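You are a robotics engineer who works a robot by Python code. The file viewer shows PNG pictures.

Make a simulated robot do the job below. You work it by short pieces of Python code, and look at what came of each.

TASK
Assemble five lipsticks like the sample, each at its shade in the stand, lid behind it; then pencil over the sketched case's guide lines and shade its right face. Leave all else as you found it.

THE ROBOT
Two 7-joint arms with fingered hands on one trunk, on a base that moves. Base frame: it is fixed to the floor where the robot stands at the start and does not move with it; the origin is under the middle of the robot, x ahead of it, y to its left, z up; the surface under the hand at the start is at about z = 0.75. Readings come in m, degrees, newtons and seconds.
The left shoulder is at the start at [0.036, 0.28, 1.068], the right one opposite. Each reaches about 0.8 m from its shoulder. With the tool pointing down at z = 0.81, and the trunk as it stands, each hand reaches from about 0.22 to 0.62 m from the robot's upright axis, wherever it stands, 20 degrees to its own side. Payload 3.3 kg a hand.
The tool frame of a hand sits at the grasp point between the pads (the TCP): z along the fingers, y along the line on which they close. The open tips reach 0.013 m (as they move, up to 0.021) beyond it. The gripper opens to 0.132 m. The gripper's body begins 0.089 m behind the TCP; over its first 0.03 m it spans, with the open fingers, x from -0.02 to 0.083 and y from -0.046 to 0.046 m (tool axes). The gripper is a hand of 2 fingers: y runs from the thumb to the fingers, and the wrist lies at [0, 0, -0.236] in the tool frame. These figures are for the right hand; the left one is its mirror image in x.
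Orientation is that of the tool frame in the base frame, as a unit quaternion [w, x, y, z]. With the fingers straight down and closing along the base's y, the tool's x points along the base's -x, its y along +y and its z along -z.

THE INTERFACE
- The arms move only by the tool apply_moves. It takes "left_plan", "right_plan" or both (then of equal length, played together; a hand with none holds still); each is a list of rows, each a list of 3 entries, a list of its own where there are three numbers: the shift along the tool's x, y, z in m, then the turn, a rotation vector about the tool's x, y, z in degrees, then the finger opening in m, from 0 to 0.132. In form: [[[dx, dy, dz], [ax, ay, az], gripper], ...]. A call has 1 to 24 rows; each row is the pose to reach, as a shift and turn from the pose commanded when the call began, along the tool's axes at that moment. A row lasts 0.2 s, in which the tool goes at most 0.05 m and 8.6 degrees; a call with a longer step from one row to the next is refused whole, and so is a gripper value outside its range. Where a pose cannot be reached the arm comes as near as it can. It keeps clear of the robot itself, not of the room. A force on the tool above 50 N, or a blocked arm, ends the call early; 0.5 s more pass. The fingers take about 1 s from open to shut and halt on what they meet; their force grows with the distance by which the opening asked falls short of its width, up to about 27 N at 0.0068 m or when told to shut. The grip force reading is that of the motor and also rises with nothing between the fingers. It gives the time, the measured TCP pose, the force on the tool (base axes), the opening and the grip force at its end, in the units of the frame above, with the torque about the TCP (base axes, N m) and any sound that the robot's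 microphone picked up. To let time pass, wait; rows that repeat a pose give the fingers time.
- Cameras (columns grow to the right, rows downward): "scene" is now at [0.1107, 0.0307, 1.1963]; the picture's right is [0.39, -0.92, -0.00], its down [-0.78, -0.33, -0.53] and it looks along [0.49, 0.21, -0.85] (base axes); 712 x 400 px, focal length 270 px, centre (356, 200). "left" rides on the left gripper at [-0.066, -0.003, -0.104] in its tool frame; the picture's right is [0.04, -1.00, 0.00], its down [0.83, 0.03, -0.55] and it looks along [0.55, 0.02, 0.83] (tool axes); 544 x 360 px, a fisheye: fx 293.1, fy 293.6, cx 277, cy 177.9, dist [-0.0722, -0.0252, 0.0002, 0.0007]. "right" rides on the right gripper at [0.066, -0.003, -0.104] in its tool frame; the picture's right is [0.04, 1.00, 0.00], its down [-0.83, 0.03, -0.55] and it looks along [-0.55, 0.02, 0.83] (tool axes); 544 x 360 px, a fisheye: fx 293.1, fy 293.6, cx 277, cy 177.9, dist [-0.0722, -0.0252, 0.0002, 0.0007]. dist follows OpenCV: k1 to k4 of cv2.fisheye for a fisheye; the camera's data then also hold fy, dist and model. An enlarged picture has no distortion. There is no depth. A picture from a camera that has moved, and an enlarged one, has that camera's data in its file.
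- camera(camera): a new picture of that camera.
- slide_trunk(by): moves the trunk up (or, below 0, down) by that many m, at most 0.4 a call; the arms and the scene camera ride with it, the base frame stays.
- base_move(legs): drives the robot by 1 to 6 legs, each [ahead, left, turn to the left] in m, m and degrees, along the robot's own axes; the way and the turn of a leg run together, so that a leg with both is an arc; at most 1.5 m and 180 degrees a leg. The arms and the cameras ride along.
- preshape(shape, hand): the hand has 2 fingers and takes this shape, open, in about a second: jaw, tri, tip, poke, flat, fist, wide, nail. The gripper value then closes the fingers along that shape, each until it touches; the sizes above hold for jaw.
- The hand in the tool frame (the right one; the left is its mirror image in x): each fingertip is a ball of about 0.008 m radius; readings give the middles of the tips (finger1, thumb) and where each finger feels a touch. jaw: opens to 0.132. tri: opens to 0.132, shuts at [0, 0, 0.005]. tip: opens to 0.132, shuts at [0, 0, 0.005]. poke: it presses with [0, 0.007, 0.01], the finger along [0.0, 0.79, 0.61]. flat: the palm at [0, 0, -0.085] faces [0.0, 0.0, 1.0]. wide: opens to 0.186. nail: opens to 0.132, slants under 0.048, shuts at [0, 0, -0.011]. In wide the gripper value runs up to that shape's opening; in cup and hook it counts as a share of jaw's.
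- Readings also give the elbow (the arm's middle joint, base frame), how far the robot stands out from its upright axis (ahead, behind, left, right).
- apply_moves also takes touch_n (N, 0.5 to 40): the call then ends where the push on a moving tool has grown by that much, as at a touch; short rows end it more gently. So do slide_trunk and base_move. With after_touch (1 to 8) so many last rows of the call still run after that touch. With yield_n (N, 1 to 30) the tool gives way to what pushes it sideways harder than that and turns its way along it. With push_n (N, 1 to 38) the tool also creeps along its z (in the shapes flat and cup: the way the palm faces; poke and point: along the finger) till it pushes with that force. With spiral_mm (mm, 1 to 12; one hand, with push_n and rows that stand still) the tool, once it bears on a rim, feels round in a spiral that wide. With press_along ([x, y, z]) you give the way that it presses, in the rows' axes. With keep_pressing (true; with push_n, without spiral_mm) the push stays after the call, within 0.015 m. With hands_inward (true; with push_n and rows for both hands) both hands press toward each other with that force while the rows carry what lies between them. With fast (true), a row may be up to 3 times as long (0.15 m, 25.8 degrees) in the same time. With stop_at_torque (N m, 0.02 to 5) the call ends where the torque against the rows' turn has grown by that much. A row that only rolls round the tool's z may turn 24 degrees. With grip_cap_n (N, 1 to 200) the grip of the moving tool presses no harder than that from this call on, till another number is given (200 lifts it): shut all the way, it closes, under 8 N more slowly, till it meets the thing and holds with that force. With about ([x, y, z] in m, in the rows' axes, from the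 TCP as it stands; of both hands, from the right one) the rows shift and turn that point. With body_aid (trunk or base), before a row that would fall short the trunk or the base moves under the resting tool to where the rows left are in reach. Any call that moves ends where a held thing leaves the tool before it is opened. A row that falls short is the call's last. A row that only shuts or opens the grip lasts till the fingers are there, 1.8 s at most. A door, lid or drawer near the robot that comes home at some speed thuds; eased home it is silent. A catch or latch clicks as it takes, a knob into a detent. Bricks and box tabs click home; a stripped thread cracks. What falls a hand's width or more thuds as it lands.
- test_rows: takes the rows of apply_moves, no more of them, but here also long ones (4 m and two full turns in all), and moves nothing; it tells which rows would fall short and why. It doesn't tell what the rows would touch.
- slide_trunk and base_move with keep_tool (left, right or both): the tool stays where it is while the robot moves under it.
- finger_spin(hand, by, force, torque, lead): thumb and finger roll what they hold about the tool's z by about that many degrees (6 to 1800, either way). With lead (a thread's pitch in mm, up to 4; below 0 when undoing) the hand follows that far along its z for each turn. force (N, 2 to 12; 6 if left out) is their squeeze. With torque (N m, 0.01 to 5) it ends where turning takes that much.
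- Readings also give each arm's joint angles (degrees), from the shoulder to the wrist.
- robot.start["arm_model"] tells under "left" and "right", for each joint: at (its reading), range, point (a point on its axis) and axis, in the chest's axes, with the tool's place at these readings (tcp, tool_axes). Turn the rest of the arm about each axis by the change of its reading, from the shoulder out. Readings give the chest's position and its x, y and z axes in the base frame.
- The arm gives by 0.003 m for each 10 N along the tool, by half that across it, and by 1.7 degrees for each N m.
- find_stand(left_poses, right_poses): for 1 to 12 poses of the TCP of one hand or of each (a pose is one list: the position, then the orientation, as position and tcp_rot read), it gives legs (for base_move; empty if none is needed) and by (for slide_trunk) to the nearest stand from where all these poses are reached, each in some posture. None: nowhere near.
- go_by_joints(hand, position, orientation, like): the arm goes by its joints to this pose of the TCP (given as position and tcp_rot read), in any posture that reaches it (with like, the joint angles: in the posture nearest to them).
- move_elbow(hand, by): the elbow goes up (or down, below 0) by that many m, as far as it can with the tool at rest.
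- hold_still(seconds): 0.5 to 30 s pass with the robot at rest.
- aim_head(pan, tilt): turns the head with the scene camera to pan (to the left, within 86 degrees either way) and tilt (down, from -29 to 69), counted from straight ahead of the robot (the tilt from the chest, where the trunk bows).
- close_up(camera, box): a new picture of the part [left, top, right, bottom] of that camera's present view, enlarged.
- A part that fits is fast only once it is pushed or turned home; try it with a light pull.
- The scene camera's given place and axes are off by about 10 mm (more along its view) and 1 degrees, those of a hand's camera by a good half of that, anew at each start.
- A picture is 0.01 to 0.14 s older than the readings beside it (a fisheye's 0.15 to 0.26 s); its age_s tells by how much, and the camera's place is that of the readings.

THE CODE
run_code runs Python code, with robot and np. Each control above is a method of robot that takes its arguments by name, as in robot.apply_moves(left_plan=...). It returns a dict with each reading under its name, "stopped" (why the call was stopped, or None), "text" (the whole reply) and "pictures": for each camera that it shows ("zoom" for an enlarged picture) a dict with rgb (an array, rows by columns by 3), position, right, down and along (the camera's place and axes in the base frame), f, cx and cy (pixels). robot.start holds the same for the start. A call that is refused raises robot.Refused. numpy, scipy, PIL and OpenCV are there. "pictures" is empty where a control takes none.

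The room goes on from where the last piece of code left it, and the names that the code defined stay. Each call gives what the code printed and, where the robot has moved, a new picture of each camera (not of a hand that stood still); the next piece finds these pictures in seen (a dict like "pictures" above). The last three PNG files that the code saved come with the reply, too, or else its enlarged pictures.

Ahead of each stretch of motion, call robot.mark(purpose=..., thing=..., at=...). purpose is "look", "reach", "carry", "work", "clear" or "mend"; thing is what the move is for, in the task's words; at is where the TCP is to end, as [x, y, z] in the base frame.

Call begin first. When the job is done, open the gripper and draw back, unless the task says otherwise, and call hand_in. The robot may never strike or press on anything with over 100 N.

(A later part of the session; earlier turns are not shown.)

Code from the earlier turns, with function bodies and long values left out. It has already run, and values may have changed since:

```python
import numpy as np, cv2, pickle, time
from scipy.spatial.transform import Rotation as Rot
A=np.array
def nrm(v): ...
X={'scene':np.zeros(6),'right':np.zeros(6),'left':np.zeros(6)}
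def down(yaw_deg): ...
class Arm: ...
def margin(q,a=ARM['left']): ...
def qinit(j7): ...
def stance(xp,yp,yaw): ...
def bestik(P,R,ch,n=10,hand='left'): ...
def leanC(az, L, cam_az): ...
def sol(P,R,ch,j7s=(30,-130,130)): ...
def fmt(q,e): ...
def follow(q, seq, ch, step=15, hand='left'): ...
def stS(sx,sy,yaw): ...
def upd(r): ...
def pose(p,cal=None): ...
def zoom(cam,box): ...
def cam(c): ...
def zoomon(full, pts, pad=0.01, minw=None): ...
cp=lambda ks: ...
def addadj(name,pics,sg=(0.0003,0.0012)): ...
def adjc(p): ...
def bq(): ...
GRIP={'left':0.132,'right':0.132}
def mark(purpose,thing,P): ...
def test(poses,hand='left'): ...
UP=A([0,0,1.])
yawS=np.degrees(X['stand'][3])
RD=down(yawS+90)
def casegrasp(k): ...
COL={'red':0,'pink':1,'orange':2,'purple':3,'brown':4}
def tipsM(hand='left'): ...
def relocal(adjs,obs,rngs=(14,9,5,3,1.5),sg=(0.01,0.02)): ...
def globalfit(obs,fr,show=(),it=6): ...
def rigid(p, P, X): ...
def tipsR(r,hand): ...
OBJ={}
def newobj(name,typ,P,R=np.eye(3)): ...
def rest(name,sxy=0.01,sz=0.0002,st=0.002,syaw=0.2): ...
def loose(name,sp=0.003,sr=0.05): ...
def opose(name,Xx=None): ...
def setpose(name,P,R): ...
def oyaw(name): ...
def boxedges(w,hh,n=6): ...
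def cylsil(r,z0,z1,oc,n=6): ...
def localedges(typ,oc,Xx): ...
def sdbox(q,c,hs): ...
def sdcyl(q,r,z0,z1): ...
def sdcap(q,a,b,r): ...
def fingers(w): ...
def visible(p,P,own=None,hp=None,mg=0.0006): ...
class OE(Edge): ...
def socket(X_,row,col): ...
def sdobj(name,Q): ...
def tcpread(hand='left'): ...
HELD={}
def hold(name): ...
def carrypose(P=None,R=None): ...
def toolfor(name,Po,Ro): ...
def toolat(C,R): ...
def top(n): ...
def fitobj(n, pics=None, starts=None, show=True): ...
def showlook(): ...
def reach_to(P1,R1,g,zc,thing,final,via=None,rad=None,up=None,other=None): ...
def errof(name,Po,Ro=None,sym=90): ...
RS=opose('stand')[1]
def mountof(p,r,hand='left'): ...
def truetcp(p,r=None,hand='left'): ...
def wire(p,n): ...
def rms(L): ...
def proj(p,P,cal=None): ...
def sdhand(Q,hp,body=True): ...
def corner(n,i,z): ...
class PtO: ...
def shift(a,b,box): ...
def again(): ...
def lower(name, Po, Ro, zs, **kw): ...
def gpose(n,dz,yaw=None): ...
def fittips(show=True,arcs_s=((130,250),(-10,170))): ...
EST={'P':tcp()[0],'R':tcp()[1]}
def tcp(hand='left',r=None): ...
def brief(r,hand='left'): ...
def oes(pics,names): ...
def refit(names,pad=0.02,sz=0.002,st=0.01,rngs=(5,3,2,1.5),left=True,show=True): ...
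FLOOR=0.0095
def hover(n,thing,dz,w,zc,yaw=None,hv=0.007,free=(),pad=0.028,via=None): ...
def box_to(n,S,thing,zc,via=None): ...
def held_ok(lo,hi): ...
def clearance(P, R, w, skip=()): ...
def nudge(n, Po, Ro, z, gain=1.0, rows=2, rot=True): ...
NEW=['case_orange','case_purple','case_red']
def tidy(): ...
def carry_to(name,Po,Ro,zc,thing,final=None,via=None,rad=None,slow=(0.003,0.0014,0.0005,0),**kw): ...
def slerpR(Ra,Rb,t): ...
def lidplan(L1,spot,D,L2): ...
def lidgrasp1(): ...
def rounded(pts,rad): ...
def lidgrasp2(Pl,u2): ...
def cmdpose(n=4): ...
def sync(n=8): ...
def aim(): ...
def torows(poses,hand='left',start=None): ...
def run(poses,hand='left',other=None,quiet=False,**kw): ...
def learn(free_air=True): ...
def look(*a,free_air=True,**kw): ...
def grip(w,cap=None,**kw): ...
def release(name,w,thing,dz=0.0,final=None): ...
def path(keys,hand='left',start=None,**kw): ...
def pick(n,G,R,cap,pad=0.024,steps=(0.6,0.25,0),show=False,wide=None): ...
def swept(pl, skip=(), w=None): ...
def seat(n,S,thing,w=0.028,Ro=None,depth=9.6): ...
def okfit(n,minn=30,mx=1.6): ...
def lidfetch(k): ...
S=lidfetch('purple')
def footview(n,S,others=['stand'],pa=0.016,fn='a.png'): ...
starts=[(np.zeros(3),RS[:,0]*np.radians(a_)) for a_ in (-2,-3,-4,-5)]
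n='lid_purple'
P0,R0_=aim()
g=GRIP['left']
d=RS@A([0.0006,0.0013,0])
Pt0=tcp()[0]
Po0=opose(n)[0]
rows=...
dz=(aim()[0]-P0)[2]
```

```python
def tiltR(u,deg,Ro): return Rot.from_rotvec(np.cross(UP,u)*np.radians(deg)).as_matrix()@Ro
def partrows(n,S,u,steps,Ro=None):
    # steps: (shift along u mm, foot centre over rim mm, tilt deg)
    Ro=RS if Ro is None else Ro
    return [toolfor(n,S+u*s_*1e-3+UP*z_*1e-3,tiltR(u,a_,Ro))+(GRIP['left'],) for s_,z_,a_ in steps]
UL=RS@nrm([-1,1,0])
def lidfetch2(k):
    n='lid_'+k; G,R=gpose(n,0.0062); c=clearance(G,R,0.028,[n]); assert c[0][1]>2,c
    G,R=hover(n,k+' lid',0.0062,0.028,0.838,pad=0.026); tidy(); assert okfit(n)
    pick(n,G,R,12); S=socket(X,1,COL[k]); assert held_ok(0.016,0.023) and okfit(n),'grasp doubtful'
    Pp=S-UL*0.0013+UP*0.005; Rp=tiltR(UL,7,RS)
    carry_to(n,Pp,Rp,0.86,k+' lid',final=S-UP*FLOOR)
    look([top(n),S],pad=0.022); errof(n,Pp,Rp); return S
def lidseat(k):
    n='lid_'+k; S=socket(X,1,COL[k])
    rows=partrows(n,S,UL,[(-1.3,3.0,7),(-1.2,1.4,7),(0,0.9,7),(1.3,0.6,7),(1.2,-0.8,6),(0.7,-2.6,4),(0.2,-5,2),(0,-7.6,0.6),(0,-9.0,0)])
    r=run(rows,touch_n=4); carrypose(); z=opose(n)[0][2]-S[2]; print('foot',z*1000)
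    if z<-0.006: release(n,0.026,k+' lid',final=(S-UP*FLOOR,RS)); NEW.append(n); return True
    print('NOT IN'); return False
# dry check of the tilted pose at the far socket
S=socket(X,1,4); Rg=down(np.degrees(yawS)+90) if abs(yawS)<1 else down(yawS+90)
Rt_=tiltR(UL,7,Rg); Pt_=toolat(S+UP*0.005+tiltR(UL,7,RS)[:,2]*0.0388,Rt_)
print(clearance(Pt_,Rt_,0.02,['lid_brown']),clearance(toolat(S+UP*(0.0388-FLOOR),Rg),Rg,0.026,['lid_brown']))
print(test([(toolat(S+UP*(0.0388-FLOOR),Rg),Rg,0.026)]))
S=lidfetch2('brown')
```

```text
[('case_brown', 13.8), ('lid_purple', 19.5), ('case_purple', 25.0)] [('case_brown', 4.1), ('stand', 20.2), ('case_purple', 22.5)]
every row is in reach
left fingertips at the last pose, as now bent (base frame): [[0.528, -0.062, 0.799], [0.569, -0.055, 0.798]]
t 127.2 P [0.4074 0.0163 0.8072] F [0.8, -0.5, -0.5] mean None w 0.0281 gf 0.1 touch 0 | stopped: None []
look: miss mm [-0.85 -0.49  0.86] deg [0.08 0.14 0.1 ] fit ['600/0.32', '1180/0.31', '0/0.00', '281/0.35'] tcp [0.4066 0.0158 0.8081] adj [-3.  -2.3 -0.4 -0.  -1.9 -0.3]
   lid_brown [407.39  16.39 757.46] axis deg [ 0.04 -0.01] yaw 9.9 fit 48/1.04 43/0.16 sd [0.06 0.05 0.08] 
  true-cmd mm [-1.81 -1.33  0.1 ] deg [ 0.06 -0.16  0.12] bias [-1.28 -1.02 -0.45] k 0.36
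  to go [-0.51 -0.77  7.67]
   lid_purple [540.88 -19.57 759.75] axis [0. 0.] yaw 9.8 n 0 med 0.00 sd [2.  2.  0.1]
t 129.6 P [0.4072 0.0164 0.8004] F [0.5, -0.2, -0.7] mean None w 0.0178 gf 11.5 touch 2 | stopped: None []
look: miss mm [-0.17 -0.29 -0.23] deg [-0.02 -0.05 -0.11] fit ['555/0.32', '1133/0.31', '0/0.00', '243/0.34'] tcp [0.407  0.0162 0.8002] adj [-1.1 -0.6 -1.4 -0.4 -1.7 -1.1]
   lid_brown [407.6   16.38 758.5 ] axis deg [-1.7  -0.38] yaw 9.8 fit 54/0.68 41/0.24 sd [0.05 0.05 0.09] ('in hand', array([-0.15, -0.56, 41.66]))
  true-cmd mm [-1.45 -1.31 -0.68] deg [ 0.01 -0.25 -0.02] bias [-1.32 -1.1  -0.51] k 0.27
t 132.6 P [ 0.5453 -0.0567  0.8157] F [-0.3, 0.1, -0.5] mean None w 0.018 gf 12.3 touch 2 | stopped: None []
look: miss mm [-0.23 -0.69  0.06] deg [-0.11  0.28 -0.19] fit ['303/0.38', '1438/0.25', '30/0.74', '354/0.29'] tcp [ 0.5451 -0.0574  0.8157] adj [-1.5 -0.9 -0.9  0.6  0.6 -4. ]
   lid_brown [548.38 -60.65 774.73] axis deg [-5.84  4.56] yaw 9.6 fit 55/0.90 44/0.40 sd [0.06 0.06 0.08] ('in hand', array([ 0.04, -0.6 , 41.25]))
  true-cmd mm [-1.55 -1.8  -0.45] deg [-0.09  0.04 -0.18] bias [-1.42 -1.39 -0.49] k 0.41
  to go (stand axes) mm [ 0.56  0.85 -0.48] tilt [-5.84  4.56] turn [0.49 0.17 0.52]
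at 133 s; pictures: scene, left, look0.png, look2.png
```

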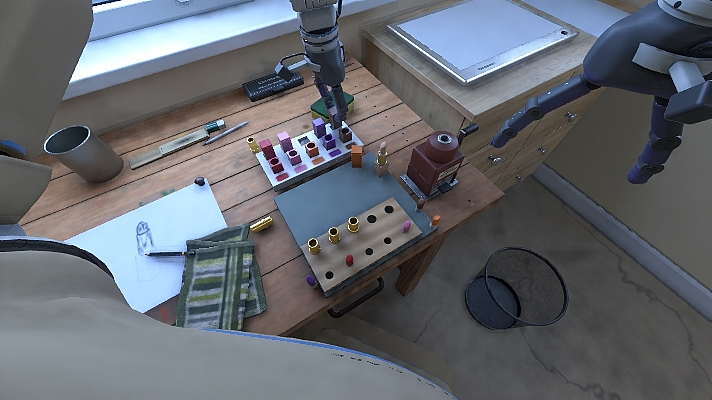

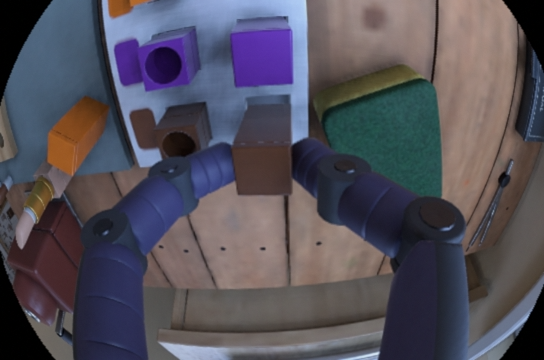

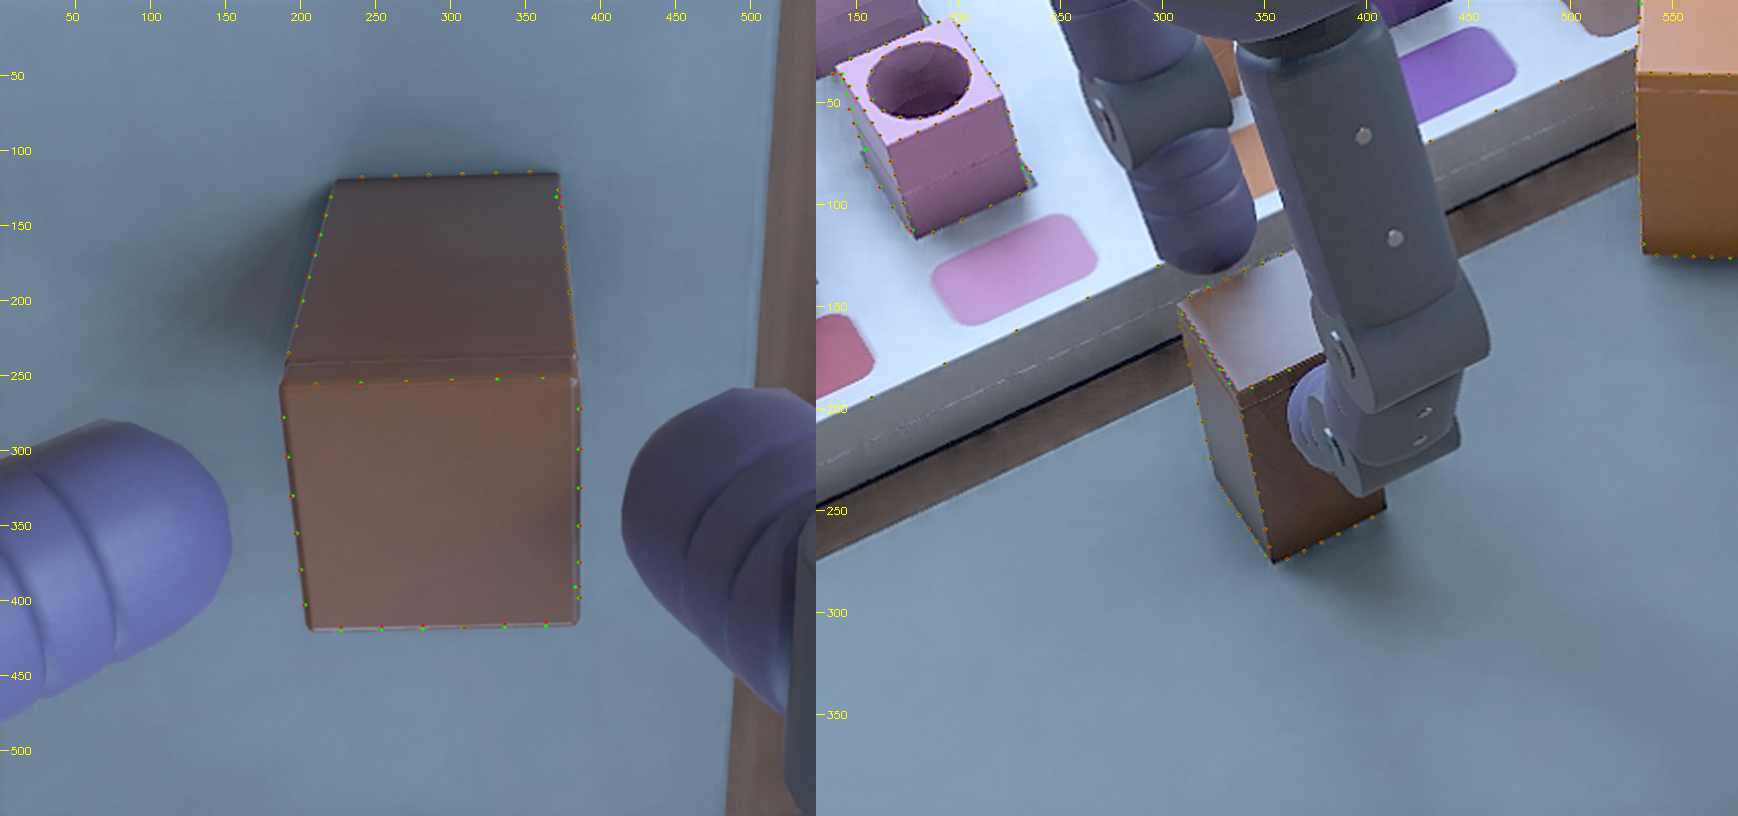

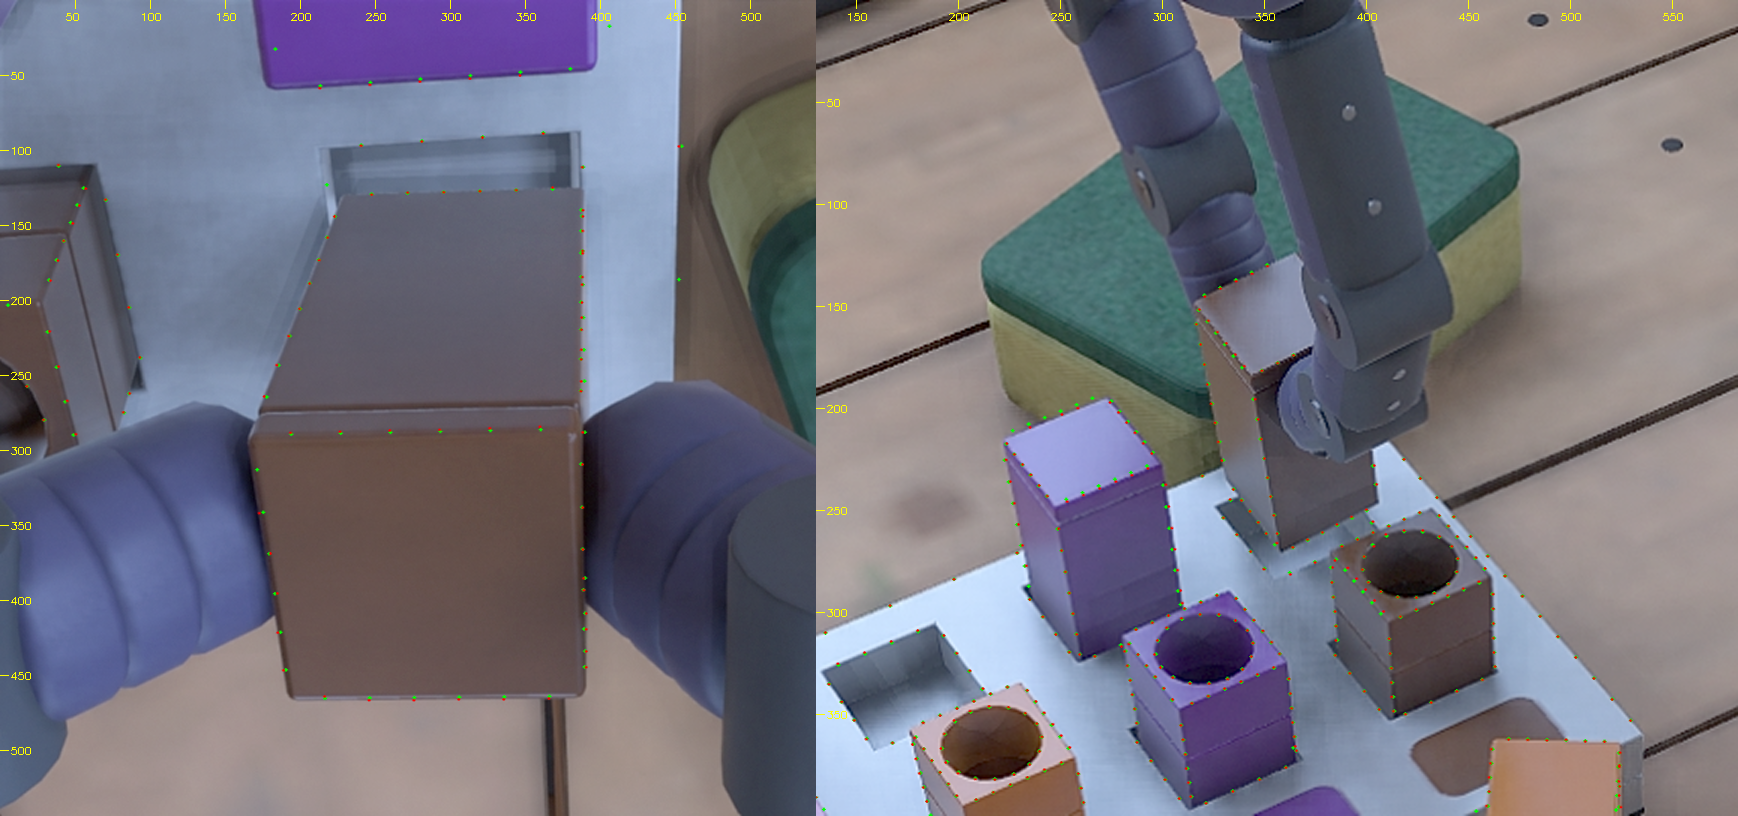

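```python
tidy(); ok=lidseat('brown')
if ok:
    G,R=gpose('lid_orange',0.0062); print(oyaw('lid_orange'),clearance(G,R,0.028,['lid_orange']))
```

```text
lid_purple [539.85 -19.61 759.74] axis [ 0.08 -0.02] yaw 9.3 n 44 med 0.42 sd [0.17 0.08 0.1 ]
t 135.8 P [ 0.5486 -0.059   0.8015] F [-0.3, 0.4, 0.7] mean None w 0.017 gf 12.1 touch 2 | stopped: None []
foot -9.000000000000231
t 136.7 P [ 0.5486 -0.059   0.8015] F [-0.6, -0.2, -0.6] mean [-0.1, -0.03, 0.59] w 0.0252 gf 0.2 touch 0 | stopped: None []
-24.599610616424975 [('stand', 19.8), ('case_brown', 26.8), ('case_s', 27.5)]
at 137 s; pictures: scene, left, 660_zoom.png
```

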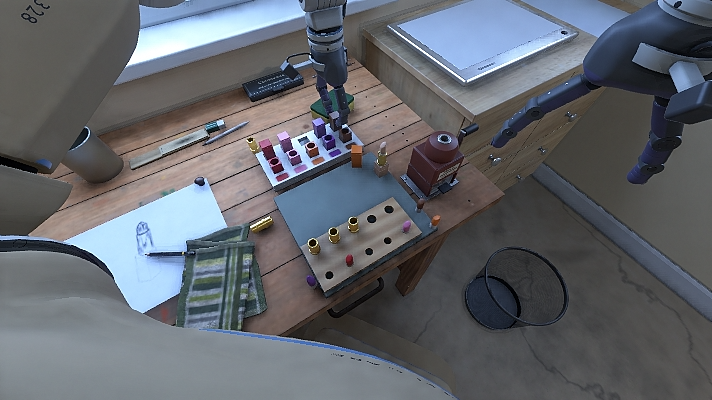

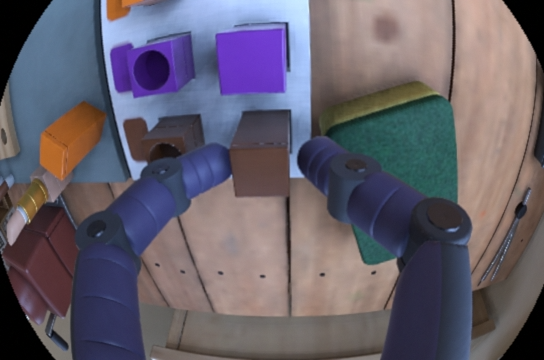

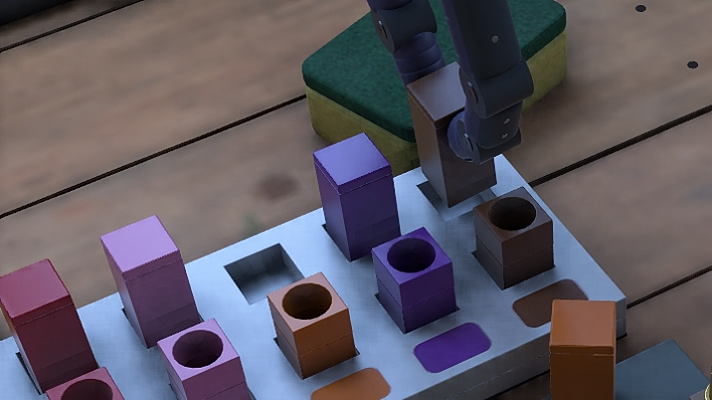

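```python
G,R=gpose('lid_orange',0.0062); P0,R0_=aim()
pl=path([([P0[0],P0[1],0.838],R0_,None),([G[0],G[1],0.838],R,0.028),(G+UP*0.007,R,0.028)],rad=[(0.016,0.03),(0.03,0.014)])
sw=swept(pl,skip=['lid_orange','lid_brown']); print(sw)
assert sw[0][2]>2
S=lidfetch2('orange')
```

```text
[('case_brown', 'finger', 11.6, 0), ('lid_purple', 'finger', 22.7, 0), ('stand', 'finger', 26.4, 8), ('case_purple', 'finger', 26.5, 0), ('case_s', 'finger', 29.4, 8), ('slv_s', 'finger', 33.4, 8)]
t 139.5 P [ 0.4382 -0.0666  0.8072] F [0.1, -1.1, 0.6] mean None w 0.0273 gf 0.1 touch 0 | stopped: None []
look: miss mm [-0.14  0.43  0.04] deg [-0.17 -0.23  0.03] fit ['424/0.41', '1379/0.27', '20/0.60', '416/0.33'] tcp [ 0.438  -0.0662  0.8073] adj [-1.6 -0.2 -0.8 -0.5 -2.9 -0.7]
   lid_orange [438.36 -66.72 757.22] axis deg [-0.22 -0.32] yaw -24.0 fit 47/1.18 36/0.31 sd [0.06 0.05 0.08] 
  true-cmd mm [-1.56 -0.96 -0.44] deg [-0.23 -0.27 -0.09] bias [-1.49 -1.15 -0.46] k 0.54
  to go [ 0.58 -0.23  7.1 ]
   lid_brown [547.23 -59.35 759.74] axis [ 0.03 -0.  ] yaw 10.0 n 28 med 0.13 sd [0.19 0.09 0.1 ]
t 141.8 P [ 0.438  -0.0668  0.8002] F [-0.8, -0.6, 0.1] mean None w 0.0171 gf 12.1 touch 2 | stopped: None []
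look: miss mm [ 0.53  0.18 -0.7 ] deg [ 0.   -0.19 -0.1 ] fit ['386/0.38', '1364/0.25', '22/0.32', '406/0.31'] tcp [ 0.4386 -0.0666  0.7995] adj [-1.1  0.  -0.8  2.4 -2.  -3.6]
   lid_orange [438.84 -66.73 757.31] axis deg [-1.67 -0.14] yaw -23.5 fit 49/0.76 37/0.30 sd [0.05 0.05 0.09] ('in hand', array([ 0.03, -0.17, 42.15]))
  true-cmd mm [-0.97 -0.98 -1.16] deg [-0.18 -0.39 -0.21] bias [-1.3  -1.09 -0.71] k 0.36
t 145.0 P [0.5316 0.0227 0.8161] F [0.1, 0.4, 0.2] mean None w 0.0175 gf 11.5 touch 2 | stopped: None []
look: miss mm [ 1.37  0.83 -0.98] deg [0.15 0.09 0.27] fit ['458/0.31', '1405/0.26', '70/0.75', '620/0.31'] tcp [0.533  0.0236 0.8151] adj [-1.9 -1.2 -1.5  0.6 -2.4 -1.3]
   lid_orange [535.58  19.96 774.42] axis deg [-4.71  4.83] yaw 9.9 fit 51/0.91 38/0.22 sd [0.07 0.05 0.08] ('in hand', array([ 0.09,  0.6 , 40.93]))
  true-cmd mm [ 0.07 -0.26 -1.69] deg [-0.03 -0.24  0.1 ] bias [-0.57 -0.65 -1.24] k 0.53
  to go (stand axes) mm [-0.62 -0.77 -0.17] tilt [-4.71  4.83] turn [ 0.8  -1.    0.18]
at 146 s; pictures: scene, left, look0.png, look2.png
```

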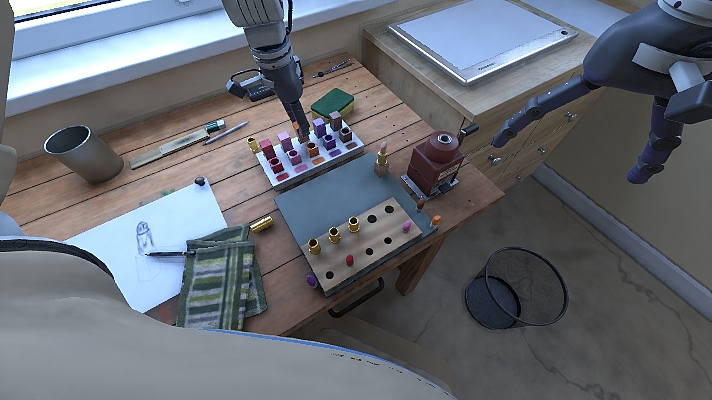

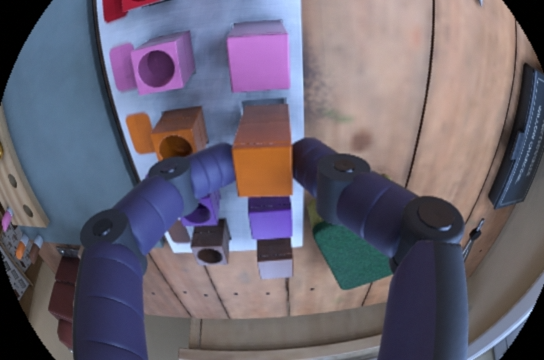

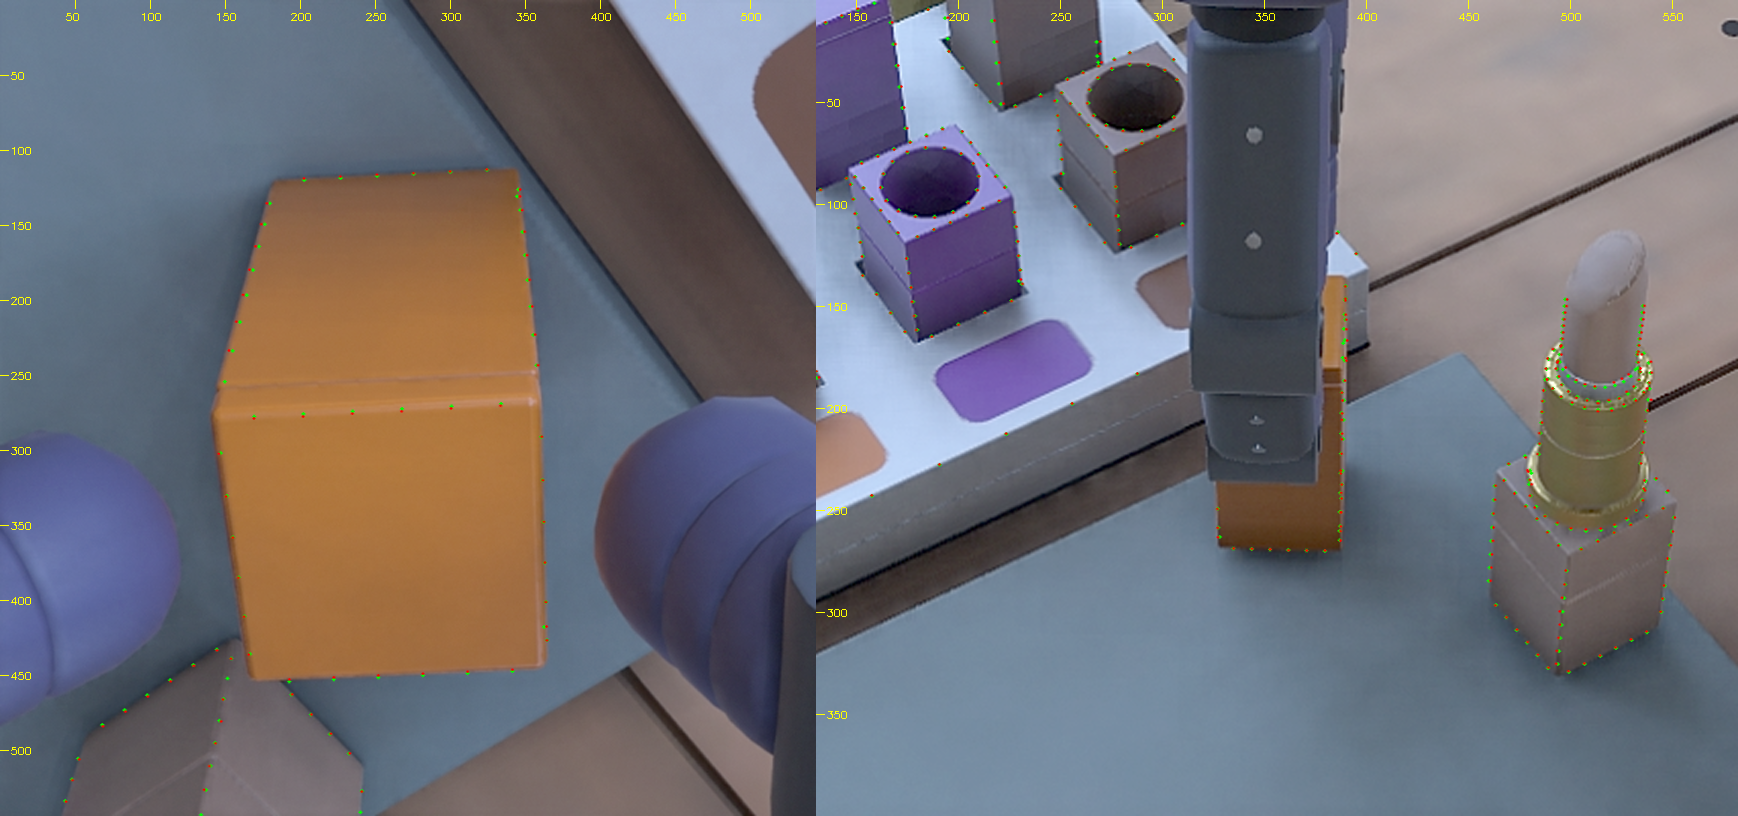

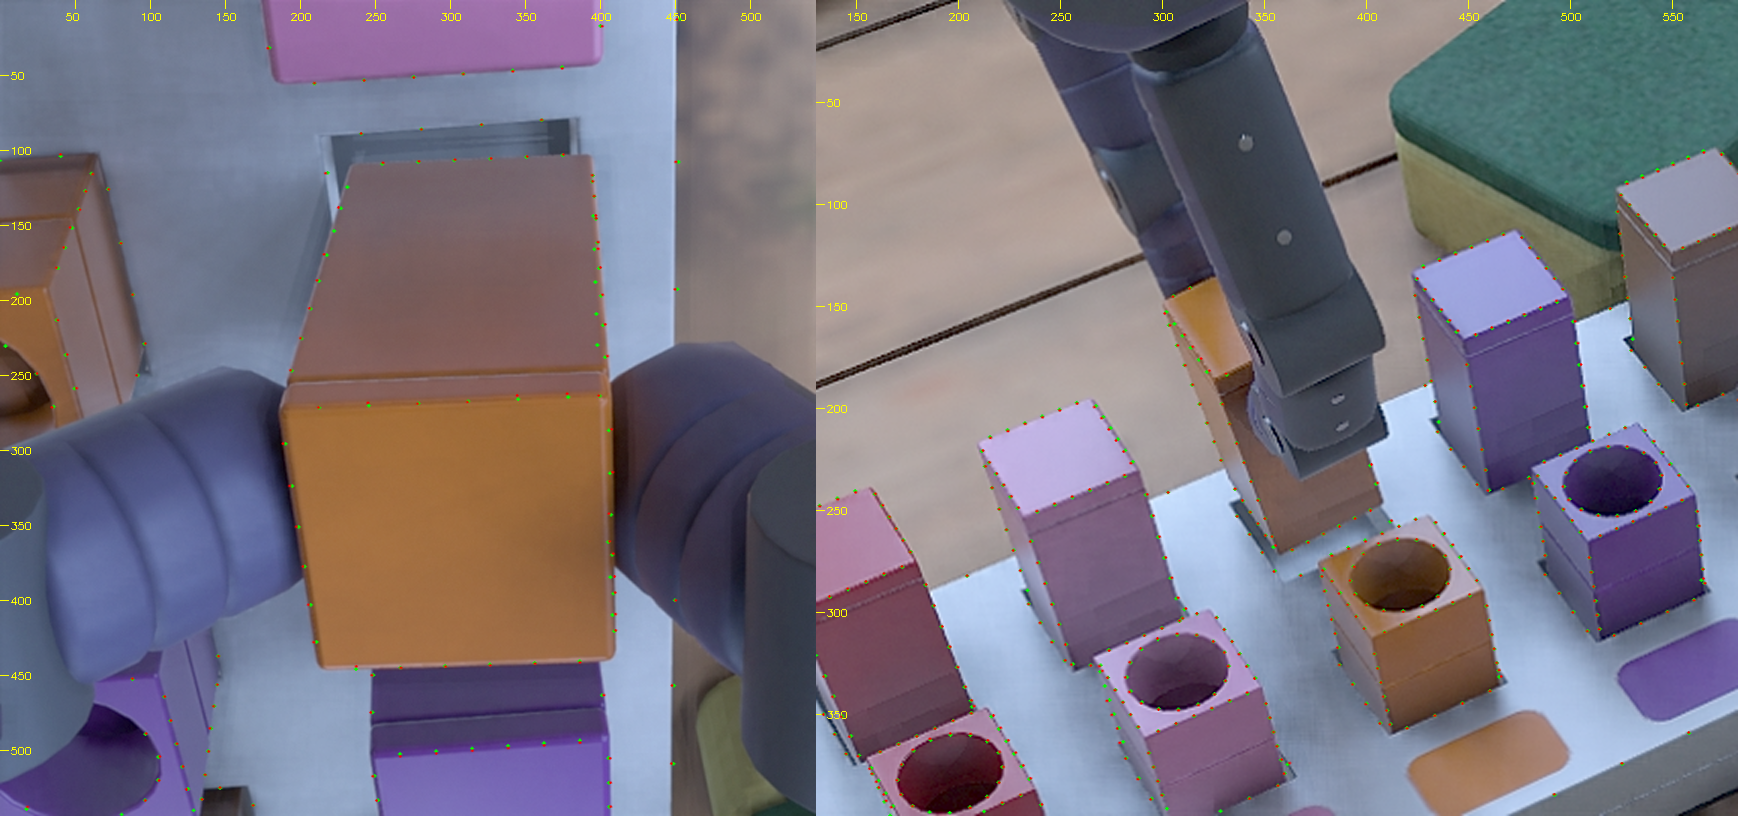

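```python
tidy(); ok=lidseat('orange')
for n_ in ['slv0','slv1','slv2','slvfar','slvly','slv_s','case_s','bul_s','rack','bul_red','bul_pink','bul_purple','bul_brown','bul_orange']: print(n_,(opose(n_)[0]*1000).round(1),opose(n_)[1][:,2].round(3))
print(X['d_rack']*1000)
```

```text
lid_brown [547.01 -59.35 759.74] axis [ 0.11 -0.01] yaw 10.0 n 43 med 0.42 sd [0.17 0.09 0.1 ]
t 147.7 P [0.5348 0.02   0.8012] F [0.6, -0.3, -0.4] mean None w 0.0175 gf 12.3 touch 2 | stopped: None []
foot -9.000000000000007
t 149.0 P [0.5348 0.02   0.8012] F [0.3, 0.2, -0.3] mean [0.05, -0.08, 0.09] w 0.0265 gf 0.0 touch 0 | stopped: None []
slv0 [281.3  71.4 757.2] [ 0.004 -0.001  1.   ]
slv1 [287.9  33.9 757. ] [ 0.003 -0.     1.   ]
slv2 [294.3  -3.5 757. ] [ 0.003 -0.001  1.   ]
slvfar [560.3 125.9 749.7] [ 0.004 -0.001  1.   ]
slvly [372.1 128.1 759.2] [-0.174  0.983 -0.05 ]
slv_s [ 397.7 -103.2  777.6] [-0.002 -0.001  1.   ]
case_s [ 397.8 -103.1  757.6] [-0.002  0.002  1.   ]
bul_s [ 397.7 -103.1  805. ] [-0. -0.  1.]
rack [245. -12. 766.] [-0.001 -0.002  1.   ]
bul_red [238.5  25.3 757.6] [0. 0. 1.]
bul_pink [258.  -86.7 757.3] [-0. -0.  1.]
bul_purple [232.   92.2 749.9] [ 0. -0.  1.]
bul_brown [ 289.1 -131.3  757.4] [-0.    -0.001  1.   ]
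bul_orange [ 249.9 -139.2  757.3] [-0.001  0.     1.   ]
[ 50.0612  38.0026   6.5787   8.5422  69.1131 -19.0082  98.    ]
at 149 s; pictures: scene, left, 709_zoom.png
```

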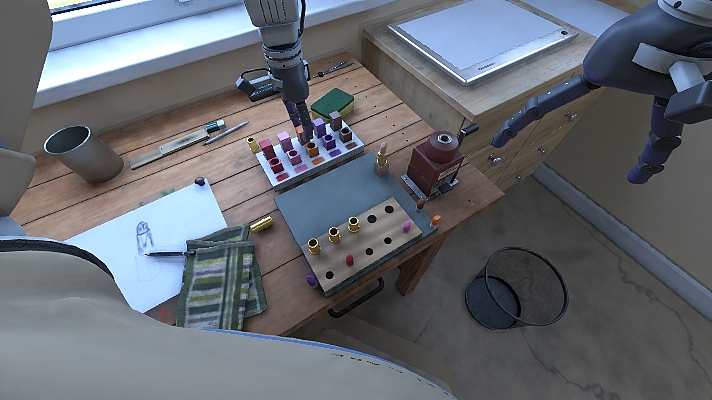

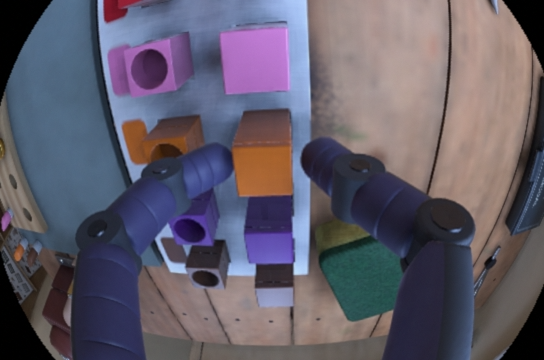

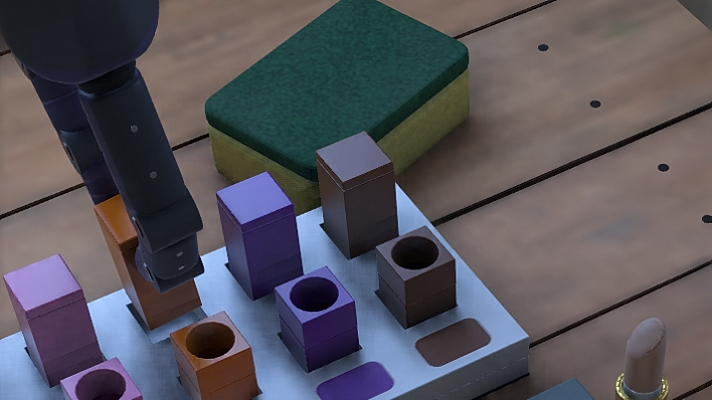

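```python
YS=np.degrees(np.arctan2(RS[1,0],RS[0,0])); print(YS)
for yw in (10,-10,-20,-30,-45):
    G,R=gpose('slvfar',0.008,yw); print(yw,clearance(G,R,0.024,['slvfar']))
for n_ in ('slv0','slv1','slv2'):
    G,R=gpose(n_,0.008,YS); print(n_,clearance(G,R,0.024,[n_]),test([(G+UP*0.06,R,0.024),(G,R,0.024)]).split('left fingertips')[0])
G,R=gpose('slvfar',0.008,-25); print(test([(G+UP*0.06,R,0.024),(G,R,0.024)]).split('left fingertips')[0])
for k in COL:
    C=top('case_'+k)+UP*(0.0388-0.0117-0.008); print(k,clearance(toolat(C,RD),RD,0.023,[]))
print(np.round(RD,3), np.round(down(YS+90),3))
```

```text
9.849327916371815
10 [('lid_red', 0.4), ('stand', 3.1), ('table', 21.7)]
-10 [('stand', 3.8), ('lid_red', 12.4), ('table', 21.7)]
-20 [('stand', 5.2), ('lid_red', 17.0), ('table', 21.7)]
-30 [('stand', 7.4), ('lid_red', 20.8), ('table', 21.7)]
-45 [('stand', 11.5), ('table', 21.7), ('lid_red', 25.9)]
slv0 [('rack', 12.7), ('bul_purple', 21.0), ('slv1', 26.0)] every row is in reach

slv1 [('bul_red', 4.2), ('rack', 12.6), ('slv0', 25.8)] every row is in reach

slv2 [('rack', 12.7), ('slv1', 25.8), ('bul_red', 26.7)] every row is in reach

every row is in reach

red [('lid_red', 5.2), ('case_red', 11.9), ('lid_pink', 24.2)]
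pink [('lid_pink', 4.6), ('case_pink', 11.9), ('lid_red', 22.9)]
orange [('lid_orange', 4.5), ('case_orange', 11.9), ('lid_purple', 23.2)]
purple [('lid_purple', 3.3), ('case_purple', 11.9), ('lid_brown', 23.2)]
brown [('lid_brown', 4.4), ('case_brown', 11.9), ('lid_purple', 24.3)]
[[ 0.171 -0.985  0.   ]
 [-0.985 -0.171  0.   ]
 [ 0.     0.    -1.   ]] [[ 0.171 -0.985  0.   ]
 [-0.985 -0.171  0.   ]
 [ 0.     0.    -1.   ]]
at 149 s; pictures: scene
```

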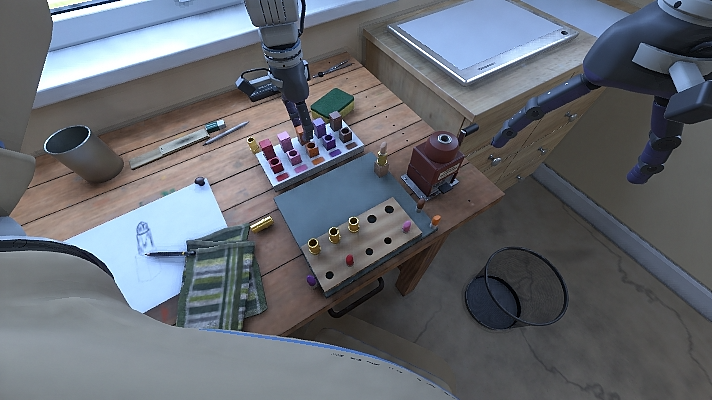

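```python
G,R=gpose('slvfar',0.008,-20); P0,R0_=aim()
pl=path([([P0[0],P0[1],0.832],R0_,None),([G[0],G[1],0.832],R,0.025),(G+UP*0.008,R,0.025)],rad=[(0.0135,0.03),(0.03,0.015)])
sw=swept(pl,skip=['slvfar','lid_orange']); print(sw); assert sw[0][2]>2
G,R=hover('slvfar','far sleeve',0.008,0.025,0.832,yaw=-20,hv=0.008,pad=0.022); tidy()
```

```text
[('case_orange', 'finger', 11.0, 0), ('stand', 'finger', 12.0, 7), ('lid_pink', 'finger', 14.1, 2), ('lid_red', 'finger', 14.6, 4), ('lid_purple', 'finger', 22.2, 0), ('case_pink', 'finger', 27.0, 0)]
t 151.2 P [0.5602 0.126  0.7928] F [-0.4, 0.3, -0.1] mean None w 0.0257 gf 0.2 touch 0 | stopped: None []
look: miss mm [-1.58 -0.55 -0.32] deg [-0.21  0.27  0.13] fit ['510/0.29', '1367/0.26', '2/1.12', '337/0.42'] tcp [0.5587 0.1254 0.7924] adj [-1.8  0.1 -0.  -0.8 -1.9 -1.9]
   slvfar [559.82 125.81 750.4 ] axis deg [-0.04 -0.04] yaw 21.6 fit 91/1.10 82/0.39 sd [0.07 0.06 0.07] 
  true-cmd mm [-2.16 -1.2  -1.56] deg [-0.28  0.    0.15] bias [-1.42 -0.95 -1.41] k 0.54
  to go [-0.85 -0.76  7.01]
   lid_orange [533.62  19.76 759.74] axis [ 0.09 -0.02] yaw 9.4 n 43 med 0.48 sd [0.17 0.08 0.1 ]
at 152 s; pictures: scene, left, look0.png
```

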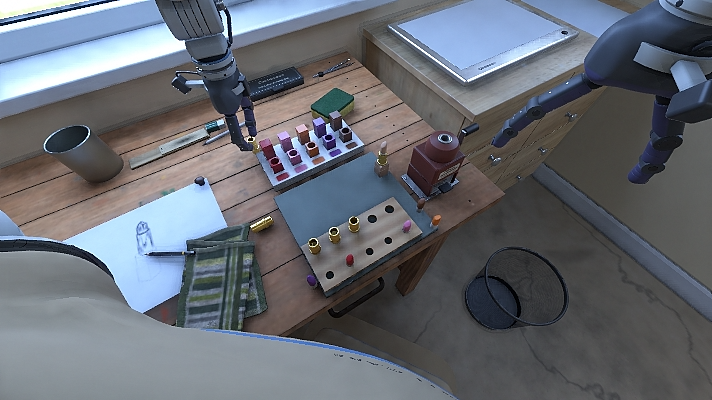

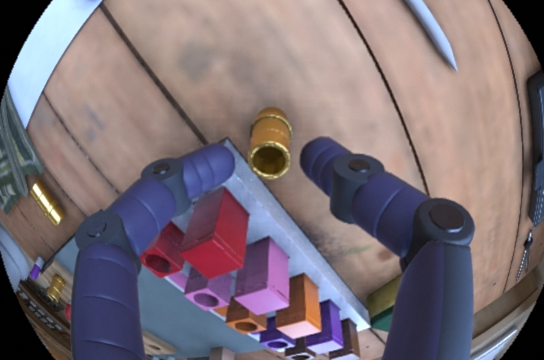

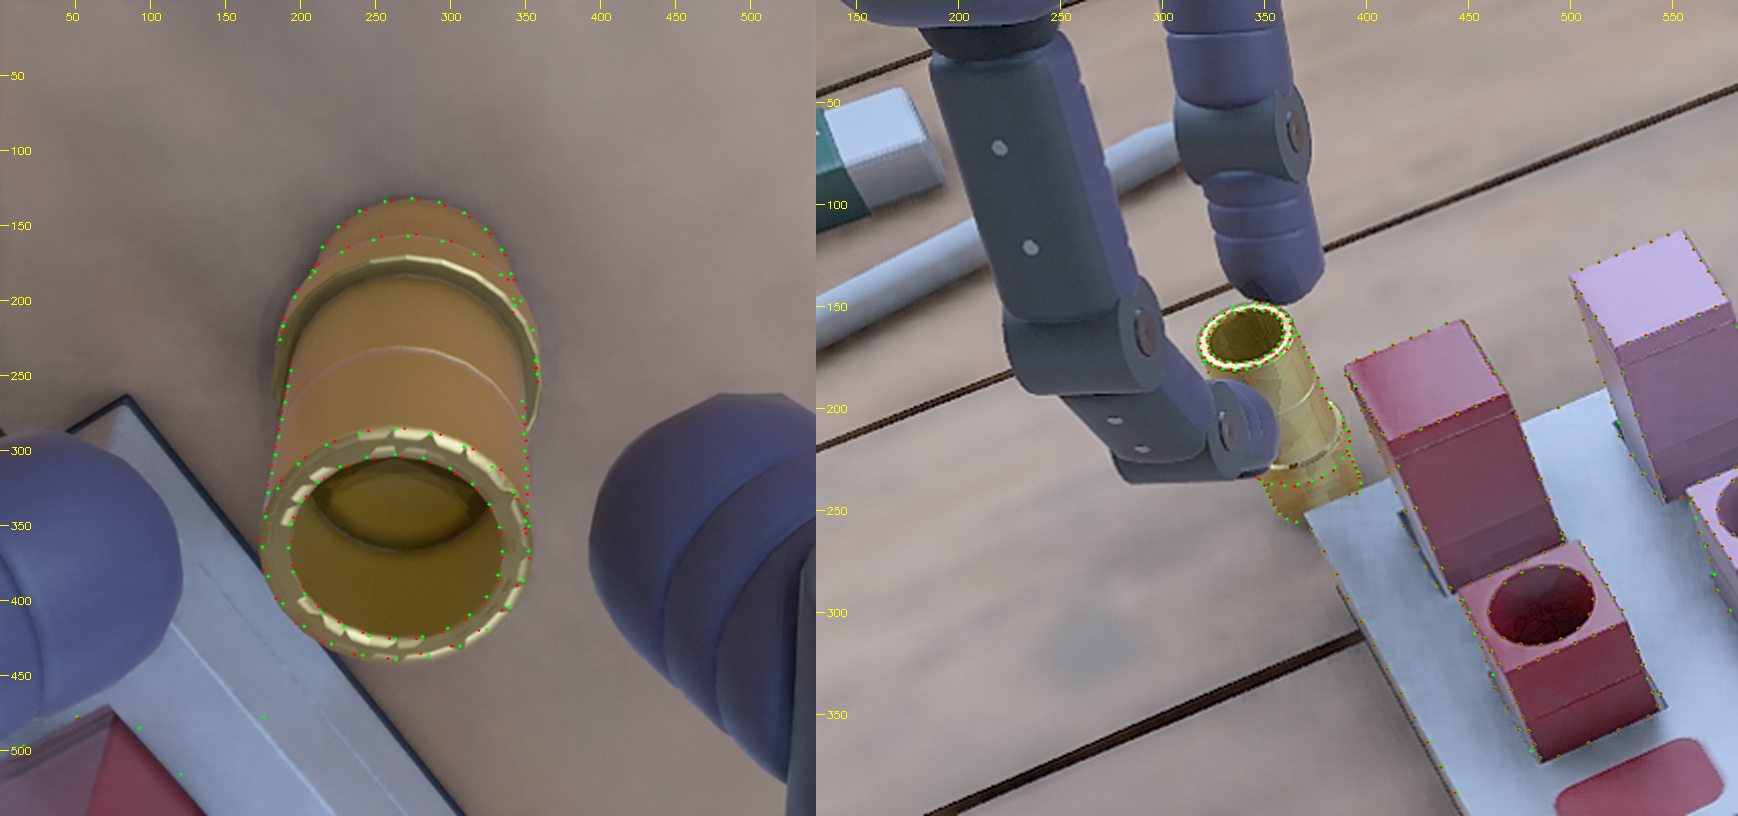

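```python
def axisR(n,axis,Rn):
    # the tool orientation nearest to Rn that puts the held round part's axis along 'axis'; gives the part's orientation
    Q=HELD[n][1]; a0=Rn@Q[:,2]; c=np.cross(a0,axis); s_=np.linalg.norm(c)
    D=Rot.from_rotvec(c/max(s_,1e-12)*np.arctan2(s_,a0@axis)).as_matrix(); return D@Rn@Q
pick('slvfar',G,R,20,pad=0.02,show=True)
print(held_ok(0.012,0.018),okfit('slvfar'))
```

```text
t 154.2 P [0.5596 0.1259 0.7854] F [1.1, 0.6, 0.4] mean None w 0.0125 gf 20.2 touch 2 | stopped: None []
look: miss mm [0.85 1.1  0.49] deg [ 0.15 -0.3  -0.31] fit ['399/0.28', '1373/0.25', '2/0.71', '335/0.44'] tcp [0.5605 0.127  0.7859] adj [-1.8 -0.2 -0.1 -0.1 -2.8 -1.6]
   slvfar [559.82 125.89 750.08] axis deg [0.45 0.44] yaw 21.1 fit 60/1.43 80/0.30 sd [0.09 0.07 0.08] ('in hand', array([ 1.47,  0.37, 35.83]))
  true-cmd mm [-0.58  0.16 -0.92] deg [-0.07 -0.38 -0.21] bias [-1.13 -0.56 -1.23] k 0.35
True True
at 154 s; pictures: scene, left, look1.png
```

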